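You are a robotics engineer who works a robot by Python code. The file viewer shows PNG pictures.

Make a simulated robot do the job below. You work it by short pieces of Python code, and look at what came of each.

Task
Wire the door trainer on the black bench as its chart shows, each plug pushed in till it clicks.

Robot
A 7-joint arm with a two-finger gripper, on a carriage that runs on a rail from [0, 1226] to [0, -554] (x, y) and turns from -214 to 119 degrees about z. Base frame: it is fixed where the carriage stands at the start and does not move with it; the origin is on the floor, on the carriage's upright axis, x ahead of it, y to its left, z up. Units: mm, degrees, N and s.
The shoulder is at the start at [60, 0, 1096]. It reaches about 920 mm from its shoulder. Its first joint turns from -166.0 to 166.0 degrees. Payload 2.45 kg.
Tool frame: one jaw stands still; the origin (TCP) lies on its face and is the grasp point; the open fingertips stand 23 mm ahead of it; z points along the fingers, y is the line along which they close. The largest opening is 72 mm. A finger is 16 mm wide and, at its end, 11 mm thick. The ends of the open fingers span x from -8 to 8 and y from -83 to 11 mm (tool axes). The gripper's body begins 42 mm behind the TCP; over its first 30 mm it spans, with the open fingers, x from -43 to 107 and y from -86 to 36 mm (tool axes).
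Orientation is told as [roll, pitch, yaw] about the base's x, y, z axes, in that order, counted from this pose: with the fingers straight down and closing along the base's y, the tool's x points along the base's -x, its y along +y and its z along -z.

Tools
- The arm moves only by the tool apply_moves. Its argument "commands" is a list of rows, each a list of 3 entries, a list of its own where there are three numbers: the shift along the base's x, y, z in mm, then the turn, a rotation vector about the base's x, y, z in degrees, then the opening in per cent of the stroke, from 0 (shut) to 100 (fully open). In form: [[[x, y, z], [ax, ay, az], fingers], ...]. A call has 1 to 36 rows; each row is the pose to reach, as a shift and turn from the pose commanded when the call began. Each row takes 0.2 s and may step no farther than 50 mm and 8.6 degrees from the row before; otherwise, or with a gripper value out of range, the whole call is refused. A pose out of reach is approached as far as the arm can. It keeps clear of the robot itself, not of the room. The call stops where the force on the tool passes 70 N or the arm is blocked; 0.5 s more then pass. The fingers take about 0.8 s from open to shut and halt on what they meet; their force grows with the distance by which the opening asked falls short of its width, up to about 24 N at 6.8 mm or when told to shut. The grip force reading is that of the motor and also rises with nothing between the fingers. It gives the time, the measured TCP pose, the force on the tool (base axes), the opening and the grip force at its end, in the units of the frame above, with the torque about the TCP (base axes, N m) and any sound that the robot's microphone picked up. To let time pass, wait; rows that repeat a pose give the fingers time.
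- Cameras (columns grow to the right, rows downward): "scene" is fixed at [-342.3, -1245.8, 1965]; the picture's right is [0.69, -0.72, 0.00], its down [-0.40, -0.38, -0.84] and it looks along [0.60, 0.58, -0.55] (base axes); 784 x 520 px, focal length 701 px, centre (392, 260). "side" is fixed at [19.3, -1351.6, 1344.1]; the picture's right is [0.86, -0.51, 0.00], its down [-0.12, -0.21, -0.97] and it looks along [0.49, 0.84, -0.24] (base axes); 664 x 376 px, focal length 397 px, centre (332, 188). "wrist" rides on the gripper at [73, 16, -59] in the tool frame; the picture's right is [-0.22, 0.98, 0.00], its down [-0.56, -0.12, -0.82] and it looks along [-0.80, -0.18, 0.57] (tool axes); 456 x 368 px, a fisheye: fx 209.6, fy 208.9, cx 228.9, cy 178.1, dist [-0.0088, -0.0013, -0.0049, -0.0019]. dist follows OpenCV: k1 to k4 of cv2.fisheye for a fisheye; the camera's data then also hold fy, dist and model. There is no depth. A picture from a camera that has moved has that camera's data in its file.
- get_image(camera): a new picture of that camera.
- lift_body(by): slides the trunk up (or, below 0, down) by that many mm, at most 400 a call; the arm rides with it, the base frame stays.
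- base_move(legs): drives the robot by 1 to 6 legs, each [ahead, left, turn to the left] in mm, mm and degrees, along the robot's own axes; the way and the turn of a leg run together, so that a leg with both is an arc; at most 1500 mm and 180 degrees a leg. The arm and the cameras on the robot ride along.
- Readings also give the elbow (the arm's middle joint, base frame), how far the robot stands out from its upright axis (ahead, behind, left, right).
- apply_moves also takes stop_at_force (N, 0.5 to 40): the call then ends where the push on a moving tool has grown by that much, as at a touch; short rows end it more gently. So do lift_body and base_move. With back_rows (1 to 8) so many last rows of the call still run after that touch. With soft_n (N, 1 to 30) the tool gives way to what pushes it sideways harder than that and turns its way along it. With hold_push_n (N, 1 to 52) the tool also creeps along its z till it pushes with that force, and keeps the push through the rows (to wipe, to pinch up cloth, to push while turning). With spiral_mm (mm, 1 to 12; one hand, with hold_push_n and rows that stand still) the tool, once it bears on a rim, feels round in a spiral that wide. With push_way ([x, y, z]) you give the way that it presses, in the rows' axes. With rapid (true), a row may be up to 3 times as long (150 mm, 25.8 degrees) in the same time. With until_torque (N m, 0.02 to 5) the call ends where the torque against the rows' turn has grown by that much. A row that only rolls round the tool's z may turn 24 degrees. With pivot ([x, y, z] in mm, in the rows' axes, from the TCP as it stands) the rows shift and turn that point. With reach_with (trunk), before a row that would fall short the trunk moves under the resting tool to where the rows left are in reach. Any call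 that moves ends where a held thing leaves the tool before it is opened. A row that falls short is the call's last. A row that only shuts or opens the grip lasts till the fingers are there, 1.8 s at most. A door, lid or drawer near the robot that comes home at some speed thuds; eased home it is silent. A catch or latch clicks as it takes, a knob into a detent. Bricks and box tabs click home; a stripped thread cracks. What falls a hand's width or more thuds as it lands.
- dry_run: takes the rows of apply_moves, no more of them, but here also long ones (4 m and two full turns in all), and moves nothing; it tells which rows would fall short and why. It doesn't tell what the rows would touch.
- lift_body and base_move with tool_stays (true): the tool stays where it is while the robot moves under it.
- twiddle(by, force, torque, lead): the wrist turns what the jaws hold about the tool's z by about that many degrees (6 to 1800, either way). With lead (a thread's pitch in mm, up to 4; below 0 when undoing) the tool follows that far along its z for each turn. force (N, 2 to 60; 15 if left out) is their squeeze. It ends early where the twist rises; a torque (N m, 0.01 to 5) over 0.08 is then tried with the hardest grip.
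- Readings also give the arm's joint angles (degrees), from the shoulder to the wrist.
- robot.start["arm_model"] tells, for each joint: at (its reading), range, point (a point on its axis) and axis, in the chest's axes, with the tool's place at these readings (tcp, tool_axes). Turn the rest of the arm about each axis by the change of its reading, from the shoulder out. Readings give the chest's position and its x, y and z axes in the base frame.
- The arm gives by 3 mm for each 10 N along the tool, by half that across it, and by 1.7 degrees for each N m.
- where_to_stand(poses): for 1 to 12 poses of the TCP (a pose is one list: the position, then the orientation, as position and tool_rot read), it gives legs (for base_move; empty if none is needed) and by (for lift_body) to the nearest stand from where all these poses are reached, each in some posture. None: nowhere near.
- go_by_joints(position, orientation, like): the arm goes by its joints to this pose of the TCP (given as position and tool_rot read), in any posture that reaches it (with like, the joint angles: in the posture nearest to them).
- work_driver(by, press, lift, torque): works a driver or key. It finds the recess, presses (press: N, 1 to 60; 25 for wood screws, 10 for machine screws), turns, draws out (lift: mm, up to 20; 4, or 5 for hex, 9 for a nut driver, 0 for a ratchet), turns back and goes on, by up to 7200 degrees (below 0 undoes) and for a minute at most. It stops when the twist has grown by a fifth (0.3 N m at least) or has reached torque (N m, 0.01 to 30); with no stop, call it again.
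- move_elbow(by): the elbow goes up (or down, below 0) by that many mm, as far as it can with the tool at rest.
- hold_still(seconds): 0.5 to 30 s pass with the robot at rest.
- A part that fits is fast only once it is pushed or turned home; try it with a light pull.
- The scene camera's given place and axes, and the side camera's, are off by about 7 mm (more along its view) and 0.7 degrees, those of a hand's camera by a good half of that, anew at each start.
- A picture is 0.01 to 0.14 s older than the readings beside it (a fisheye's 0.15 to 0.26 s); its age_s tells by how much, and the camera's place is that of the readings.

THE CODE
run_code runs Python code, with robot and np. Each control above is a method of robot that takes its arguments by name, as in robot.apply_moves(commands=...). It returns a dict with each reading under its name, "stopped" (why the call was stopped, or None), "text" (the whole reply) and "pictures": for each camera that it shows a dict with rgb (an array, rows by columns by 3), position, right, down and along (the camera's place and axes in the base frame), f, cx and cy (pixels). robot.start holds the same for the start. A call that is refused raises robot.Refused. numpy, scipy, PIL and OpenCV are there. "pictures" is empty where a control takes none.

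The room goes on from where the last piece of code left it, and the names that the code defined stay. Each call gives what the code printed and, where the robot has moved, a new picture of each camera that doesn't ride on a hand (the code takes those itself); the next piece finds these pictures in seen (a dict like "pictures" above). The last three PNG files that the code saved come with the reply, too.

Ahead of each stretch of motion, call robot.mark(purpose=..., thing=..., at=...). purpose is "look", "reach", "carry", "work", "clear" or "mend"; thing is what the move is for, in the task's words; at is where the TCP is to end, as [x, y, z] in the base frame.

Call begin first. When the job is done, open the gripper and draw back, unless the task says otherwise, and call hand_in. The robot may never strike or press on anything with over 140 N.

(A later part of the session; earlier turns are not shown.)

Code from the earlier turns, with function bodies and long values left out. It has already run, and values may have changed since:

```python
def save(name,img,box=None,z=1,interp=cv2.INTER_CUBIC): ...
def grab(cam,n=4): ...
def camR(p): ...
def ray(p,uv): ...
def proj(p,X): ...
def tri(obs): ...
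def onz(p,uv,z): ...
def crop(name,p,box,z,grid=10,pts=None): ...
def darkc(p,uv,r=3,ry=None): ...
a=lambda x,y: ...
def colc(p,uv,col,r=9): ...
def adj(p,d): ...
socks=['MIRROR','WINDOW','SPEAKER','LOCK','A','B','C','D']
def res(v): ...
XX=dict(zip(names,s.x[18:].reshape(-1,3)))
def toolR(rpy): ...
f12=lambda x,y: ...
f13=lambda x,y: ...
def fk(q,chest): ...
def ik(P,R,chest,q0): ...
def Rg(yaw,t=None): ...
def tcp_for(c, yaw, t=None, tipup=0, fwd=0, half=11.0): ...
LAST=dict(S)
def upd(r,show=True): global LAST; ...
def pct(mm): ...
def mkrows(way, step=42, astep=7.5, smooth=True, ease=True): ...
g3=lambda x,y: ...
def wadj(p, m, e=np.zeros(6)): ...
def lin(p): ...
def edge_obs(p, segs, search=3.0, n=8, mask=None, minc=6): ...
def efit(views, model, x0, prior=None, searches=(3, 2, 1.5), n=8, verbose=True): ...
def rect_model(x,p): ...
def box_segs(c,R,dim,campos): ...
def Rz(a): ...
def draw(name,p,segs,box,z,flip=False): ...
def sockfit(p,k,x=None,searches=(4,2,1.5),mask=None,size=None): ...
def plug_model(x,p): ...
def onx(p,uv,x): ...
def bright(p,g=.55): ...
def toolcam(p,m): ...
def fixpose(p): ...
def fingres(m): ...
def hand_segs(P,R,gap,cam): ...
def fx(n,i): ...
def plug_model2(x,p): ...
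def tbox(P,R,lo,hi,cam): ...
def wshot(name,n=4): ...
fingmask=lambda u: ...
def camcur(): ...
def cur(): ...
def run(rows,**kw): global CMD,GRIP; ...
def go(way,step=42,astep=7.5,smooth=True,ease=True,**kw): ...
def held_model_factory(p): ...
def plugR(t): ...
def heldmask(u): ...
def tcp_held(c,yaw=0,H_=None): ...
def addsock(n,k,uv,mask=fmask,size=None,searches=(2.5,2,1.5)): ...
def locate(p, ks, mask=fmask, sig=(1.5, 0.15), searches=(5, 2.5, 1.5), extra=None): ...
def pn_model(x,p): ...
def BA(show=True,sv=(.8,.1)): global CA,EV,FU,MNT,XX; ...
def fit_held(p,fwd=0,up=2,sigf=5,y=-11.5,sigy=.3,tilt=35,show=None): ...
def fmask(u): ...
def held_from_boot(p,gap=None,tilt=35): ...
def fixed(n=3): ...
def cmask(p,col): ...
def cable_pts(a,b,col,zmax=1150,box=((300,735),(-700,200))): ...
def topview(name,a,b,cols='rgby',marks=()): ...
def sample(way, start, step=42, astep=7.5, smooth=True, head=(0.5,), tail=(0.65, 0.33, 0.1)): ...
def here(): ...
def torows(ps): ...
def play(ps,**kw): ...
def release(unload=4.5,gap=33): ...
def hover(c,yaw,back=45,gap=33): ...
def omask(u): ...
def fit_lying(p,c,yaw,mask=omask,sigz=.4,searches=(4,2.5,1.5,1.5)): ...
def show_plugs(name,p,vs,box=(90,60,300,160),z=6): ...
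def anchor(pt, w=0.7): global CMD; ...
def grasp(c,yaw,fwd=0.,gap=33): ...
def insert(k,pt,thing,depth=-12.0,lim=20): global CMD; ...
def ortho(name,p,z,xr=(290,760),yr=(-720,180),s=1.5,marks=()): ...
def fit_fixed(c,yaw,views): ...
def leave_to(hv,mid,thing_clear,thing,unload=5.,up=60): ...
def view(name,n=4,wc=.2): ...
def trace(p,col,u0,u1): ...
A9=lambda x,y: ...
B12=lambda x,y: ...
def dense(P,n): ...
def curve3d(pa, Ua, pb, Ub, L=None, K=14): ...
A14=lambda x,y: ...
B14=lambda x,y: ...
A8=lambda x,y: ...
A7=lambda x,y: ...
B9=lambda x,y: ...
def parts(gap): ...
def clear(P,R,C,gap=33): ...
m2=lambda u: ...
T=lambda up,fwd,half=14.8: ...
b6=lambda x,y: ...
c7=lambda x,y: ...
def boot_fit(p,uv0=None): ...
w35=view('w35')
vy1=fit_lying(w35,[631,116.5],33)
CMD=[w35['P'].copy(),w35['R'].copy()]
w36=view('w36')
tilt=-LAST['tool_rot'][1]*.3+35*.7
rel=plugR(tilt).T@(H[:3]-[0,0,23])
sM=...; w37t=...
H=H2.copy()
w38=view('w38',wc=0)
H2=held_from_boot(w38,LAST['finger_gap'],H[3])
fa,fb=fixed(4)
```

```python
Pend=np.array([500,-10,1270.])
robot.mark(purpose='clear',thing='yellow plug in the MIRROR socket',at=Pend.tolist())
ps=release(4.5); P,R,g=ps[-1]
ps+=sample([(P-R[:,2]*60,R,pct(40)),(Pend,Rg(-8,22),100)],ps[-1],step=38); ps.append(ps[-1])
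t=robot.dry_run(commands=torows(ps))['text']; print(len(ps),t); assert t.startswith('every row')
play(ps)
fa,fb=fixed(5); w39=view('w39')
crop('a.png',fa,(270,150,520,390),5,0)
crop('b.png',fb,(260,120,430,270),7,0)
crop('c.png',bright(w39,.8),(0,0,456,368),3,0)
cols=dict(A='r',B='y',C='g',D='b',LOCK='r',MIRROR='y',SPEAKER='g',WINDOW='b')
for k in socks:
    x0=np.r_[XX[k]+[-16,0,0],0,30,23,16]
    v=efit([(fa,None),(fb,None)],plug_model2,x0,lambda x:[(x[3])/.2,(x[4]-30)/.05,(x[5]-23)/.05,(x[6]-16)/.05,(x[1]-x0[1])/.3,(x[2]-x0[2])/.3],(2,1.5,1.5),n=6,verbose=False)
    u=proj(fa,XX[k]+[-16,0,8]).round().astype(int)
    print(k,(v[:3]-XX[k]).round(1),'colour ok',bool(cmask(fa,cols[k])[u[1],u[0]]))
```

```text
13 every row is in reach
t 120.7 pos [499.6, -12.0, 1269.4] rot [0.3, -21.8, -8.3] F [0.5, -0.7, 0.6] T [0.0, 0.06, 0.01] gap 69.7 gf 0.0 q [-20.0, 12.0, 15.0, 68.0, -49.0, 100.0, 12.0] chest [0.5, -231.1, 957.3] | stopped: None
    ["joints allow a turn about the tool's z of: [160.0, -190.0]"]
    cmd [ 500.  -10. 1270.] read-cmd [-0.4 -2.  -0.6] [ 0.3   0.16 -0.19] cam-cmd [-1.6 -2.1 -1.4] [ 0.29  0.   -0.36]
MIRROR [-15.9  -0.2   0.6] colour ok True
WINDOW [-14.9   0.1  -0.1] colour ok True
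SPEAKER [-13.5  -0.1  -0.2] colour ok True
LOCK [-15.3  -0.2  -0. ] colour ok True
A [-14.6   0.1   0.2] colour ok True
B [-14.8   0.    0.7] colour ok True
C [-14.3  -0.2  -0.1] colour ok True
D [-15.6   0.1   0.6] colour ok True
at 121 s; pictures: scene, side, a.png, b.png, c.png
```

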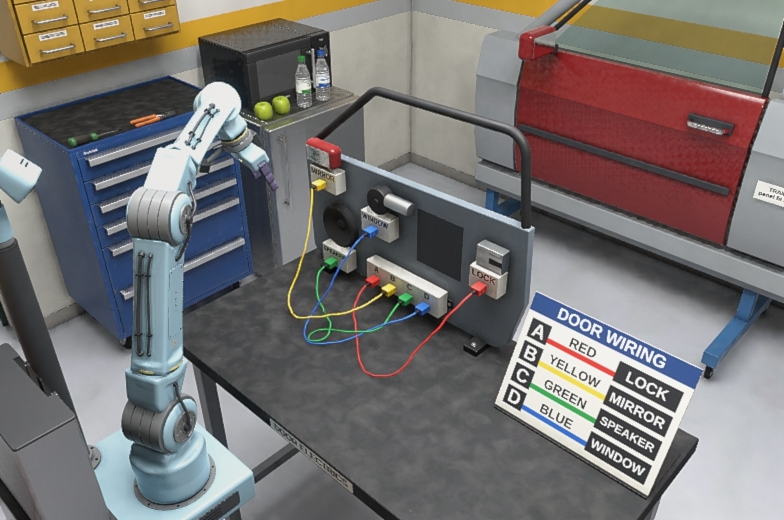

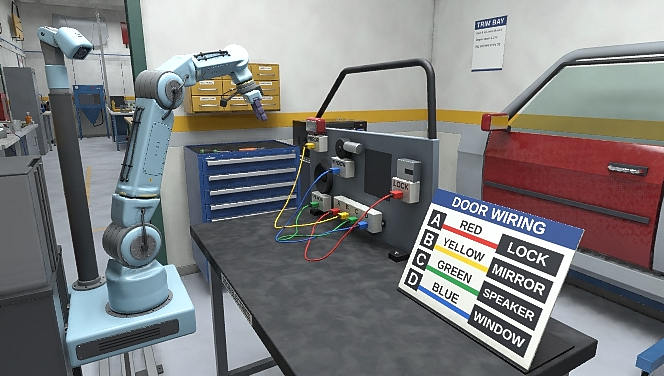

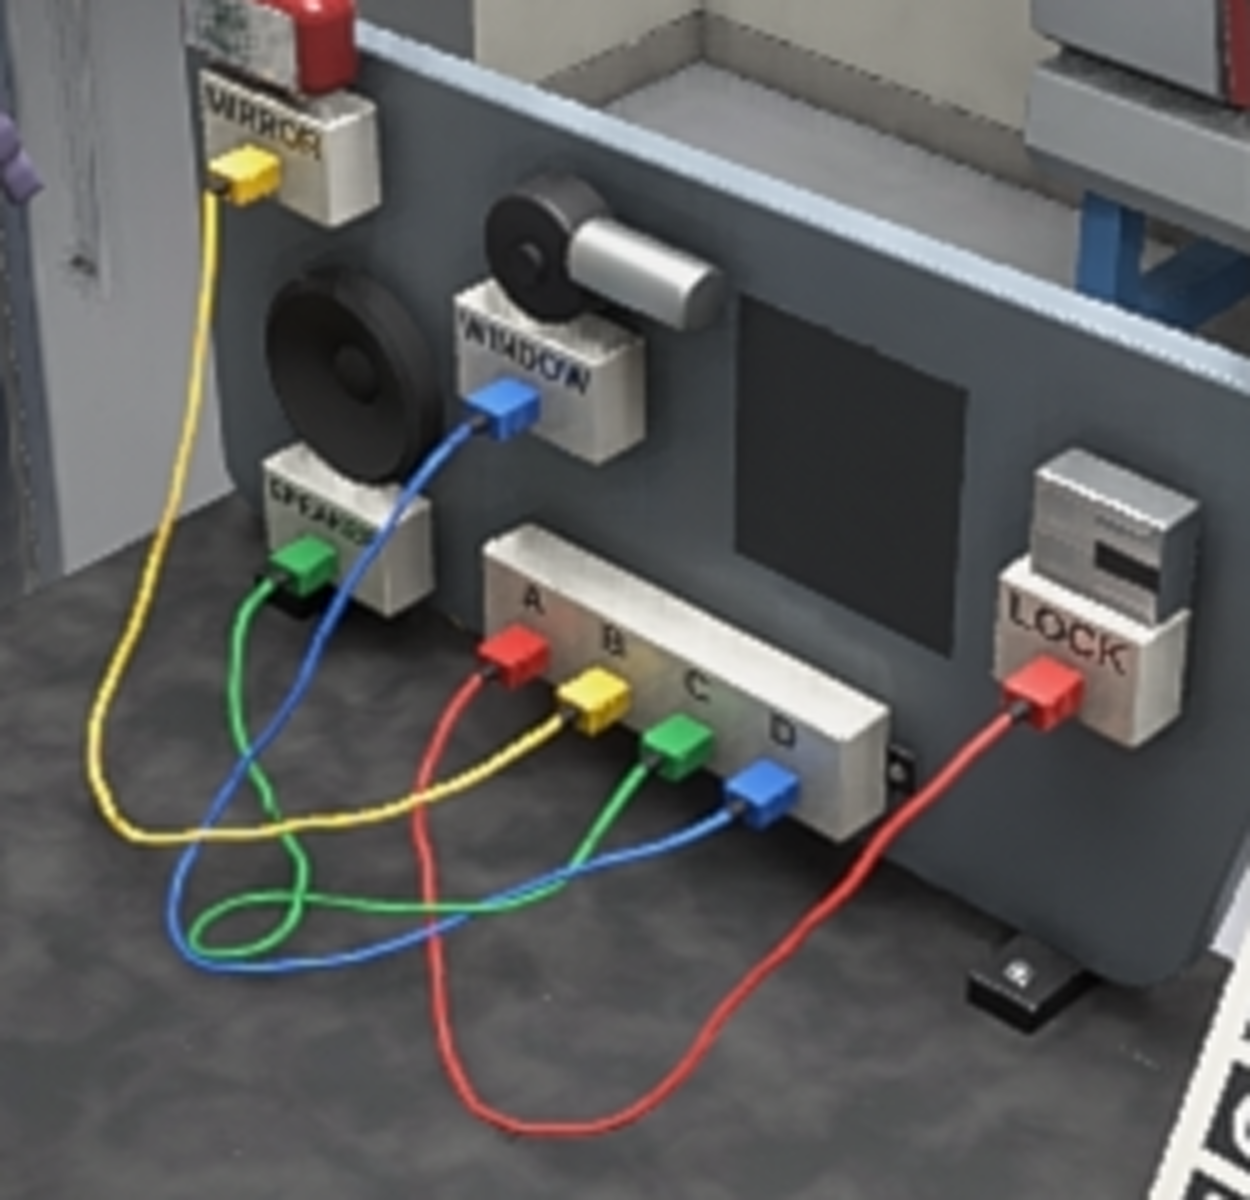

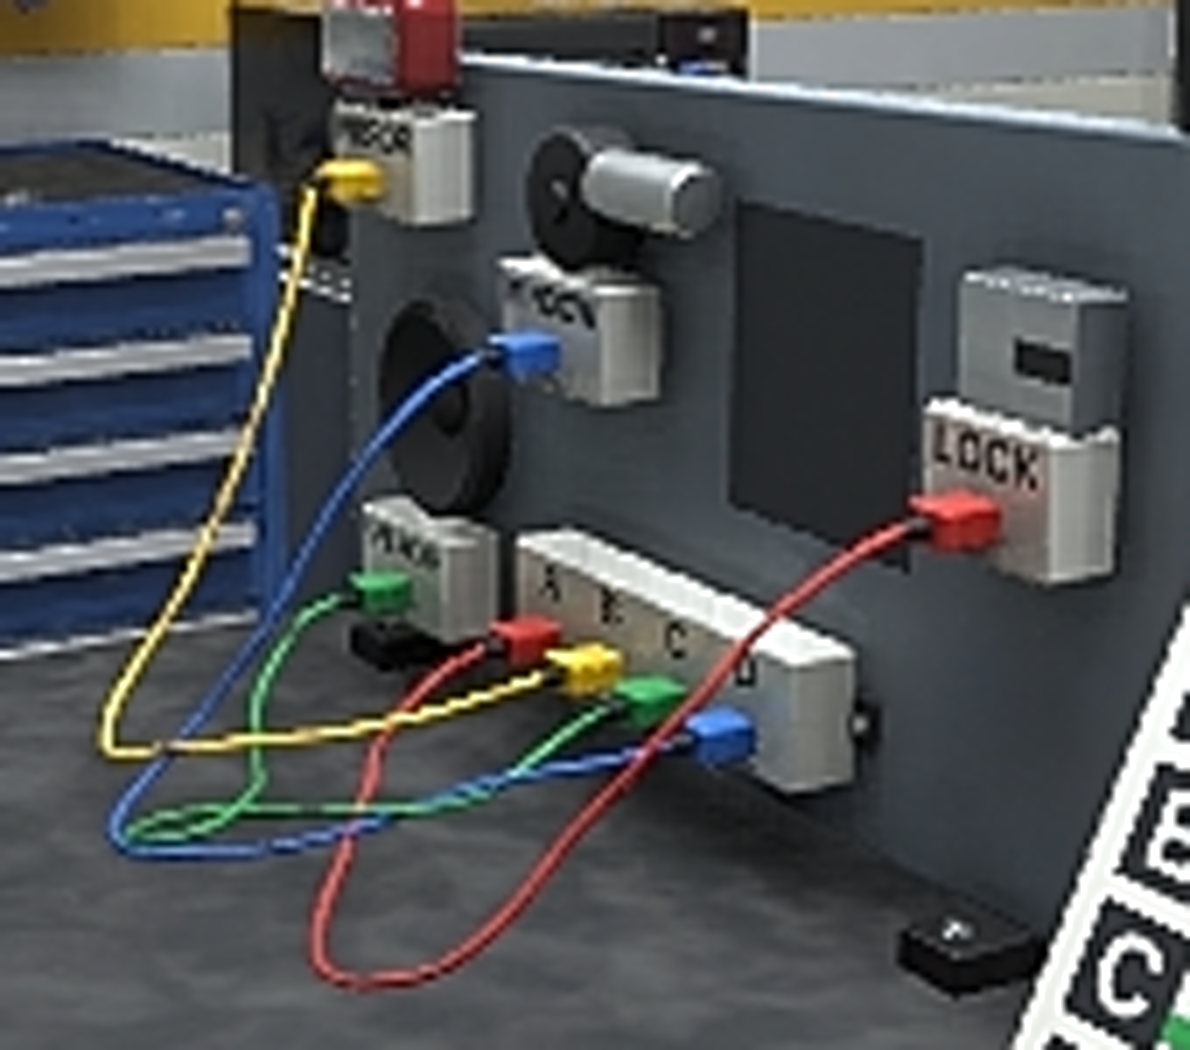

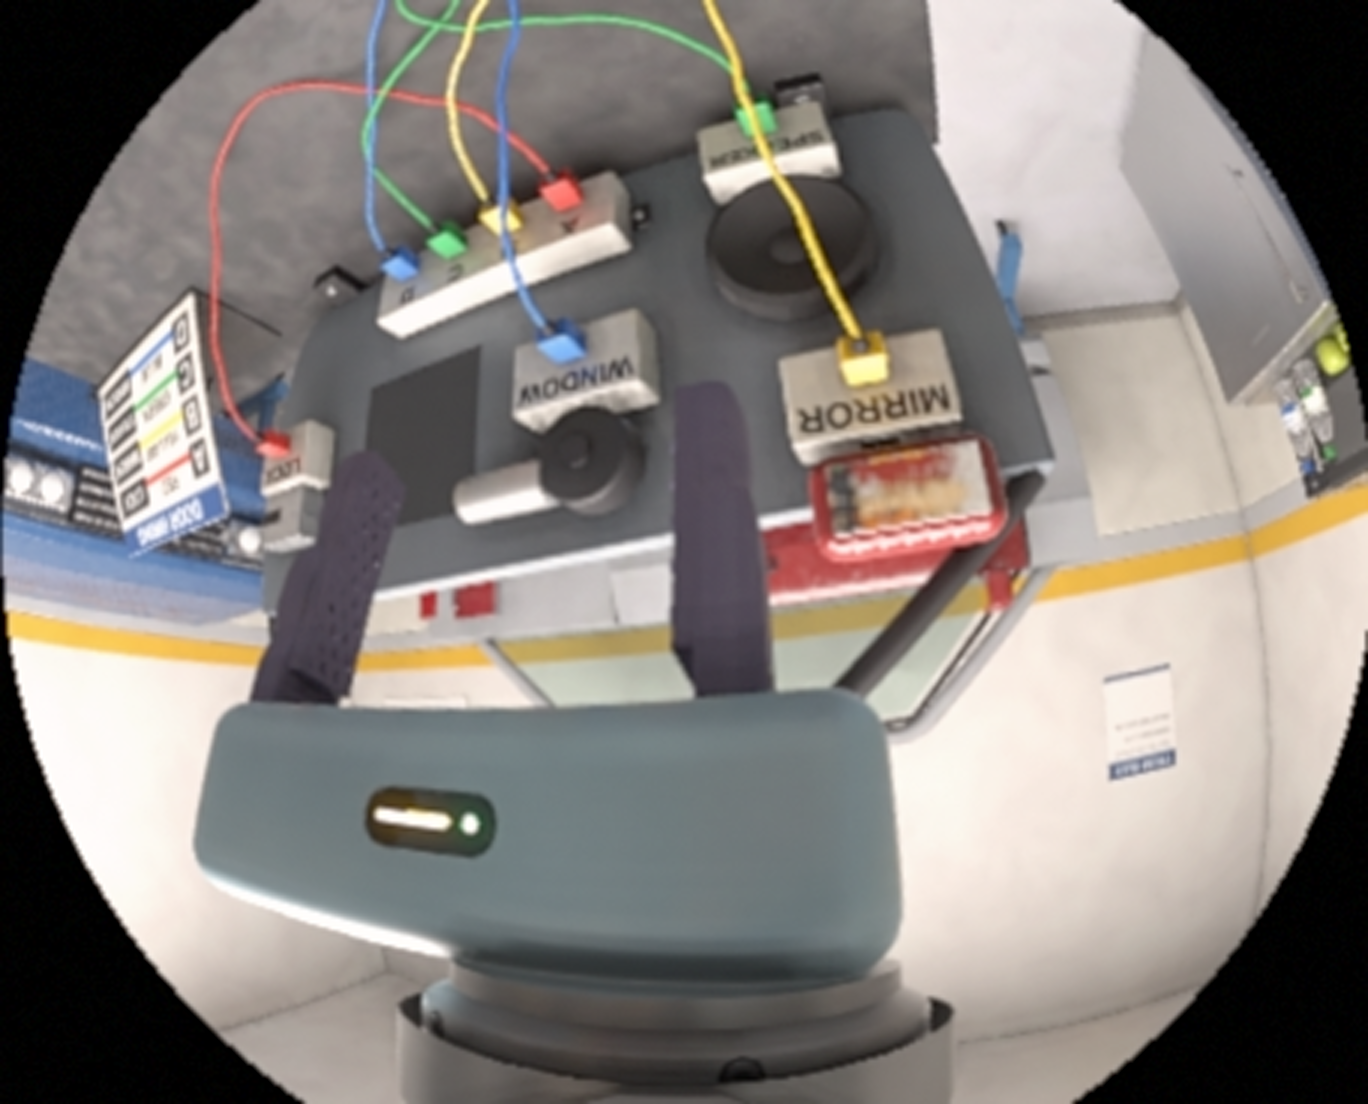

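Request:
hand_in()

```text
Handed in.
```

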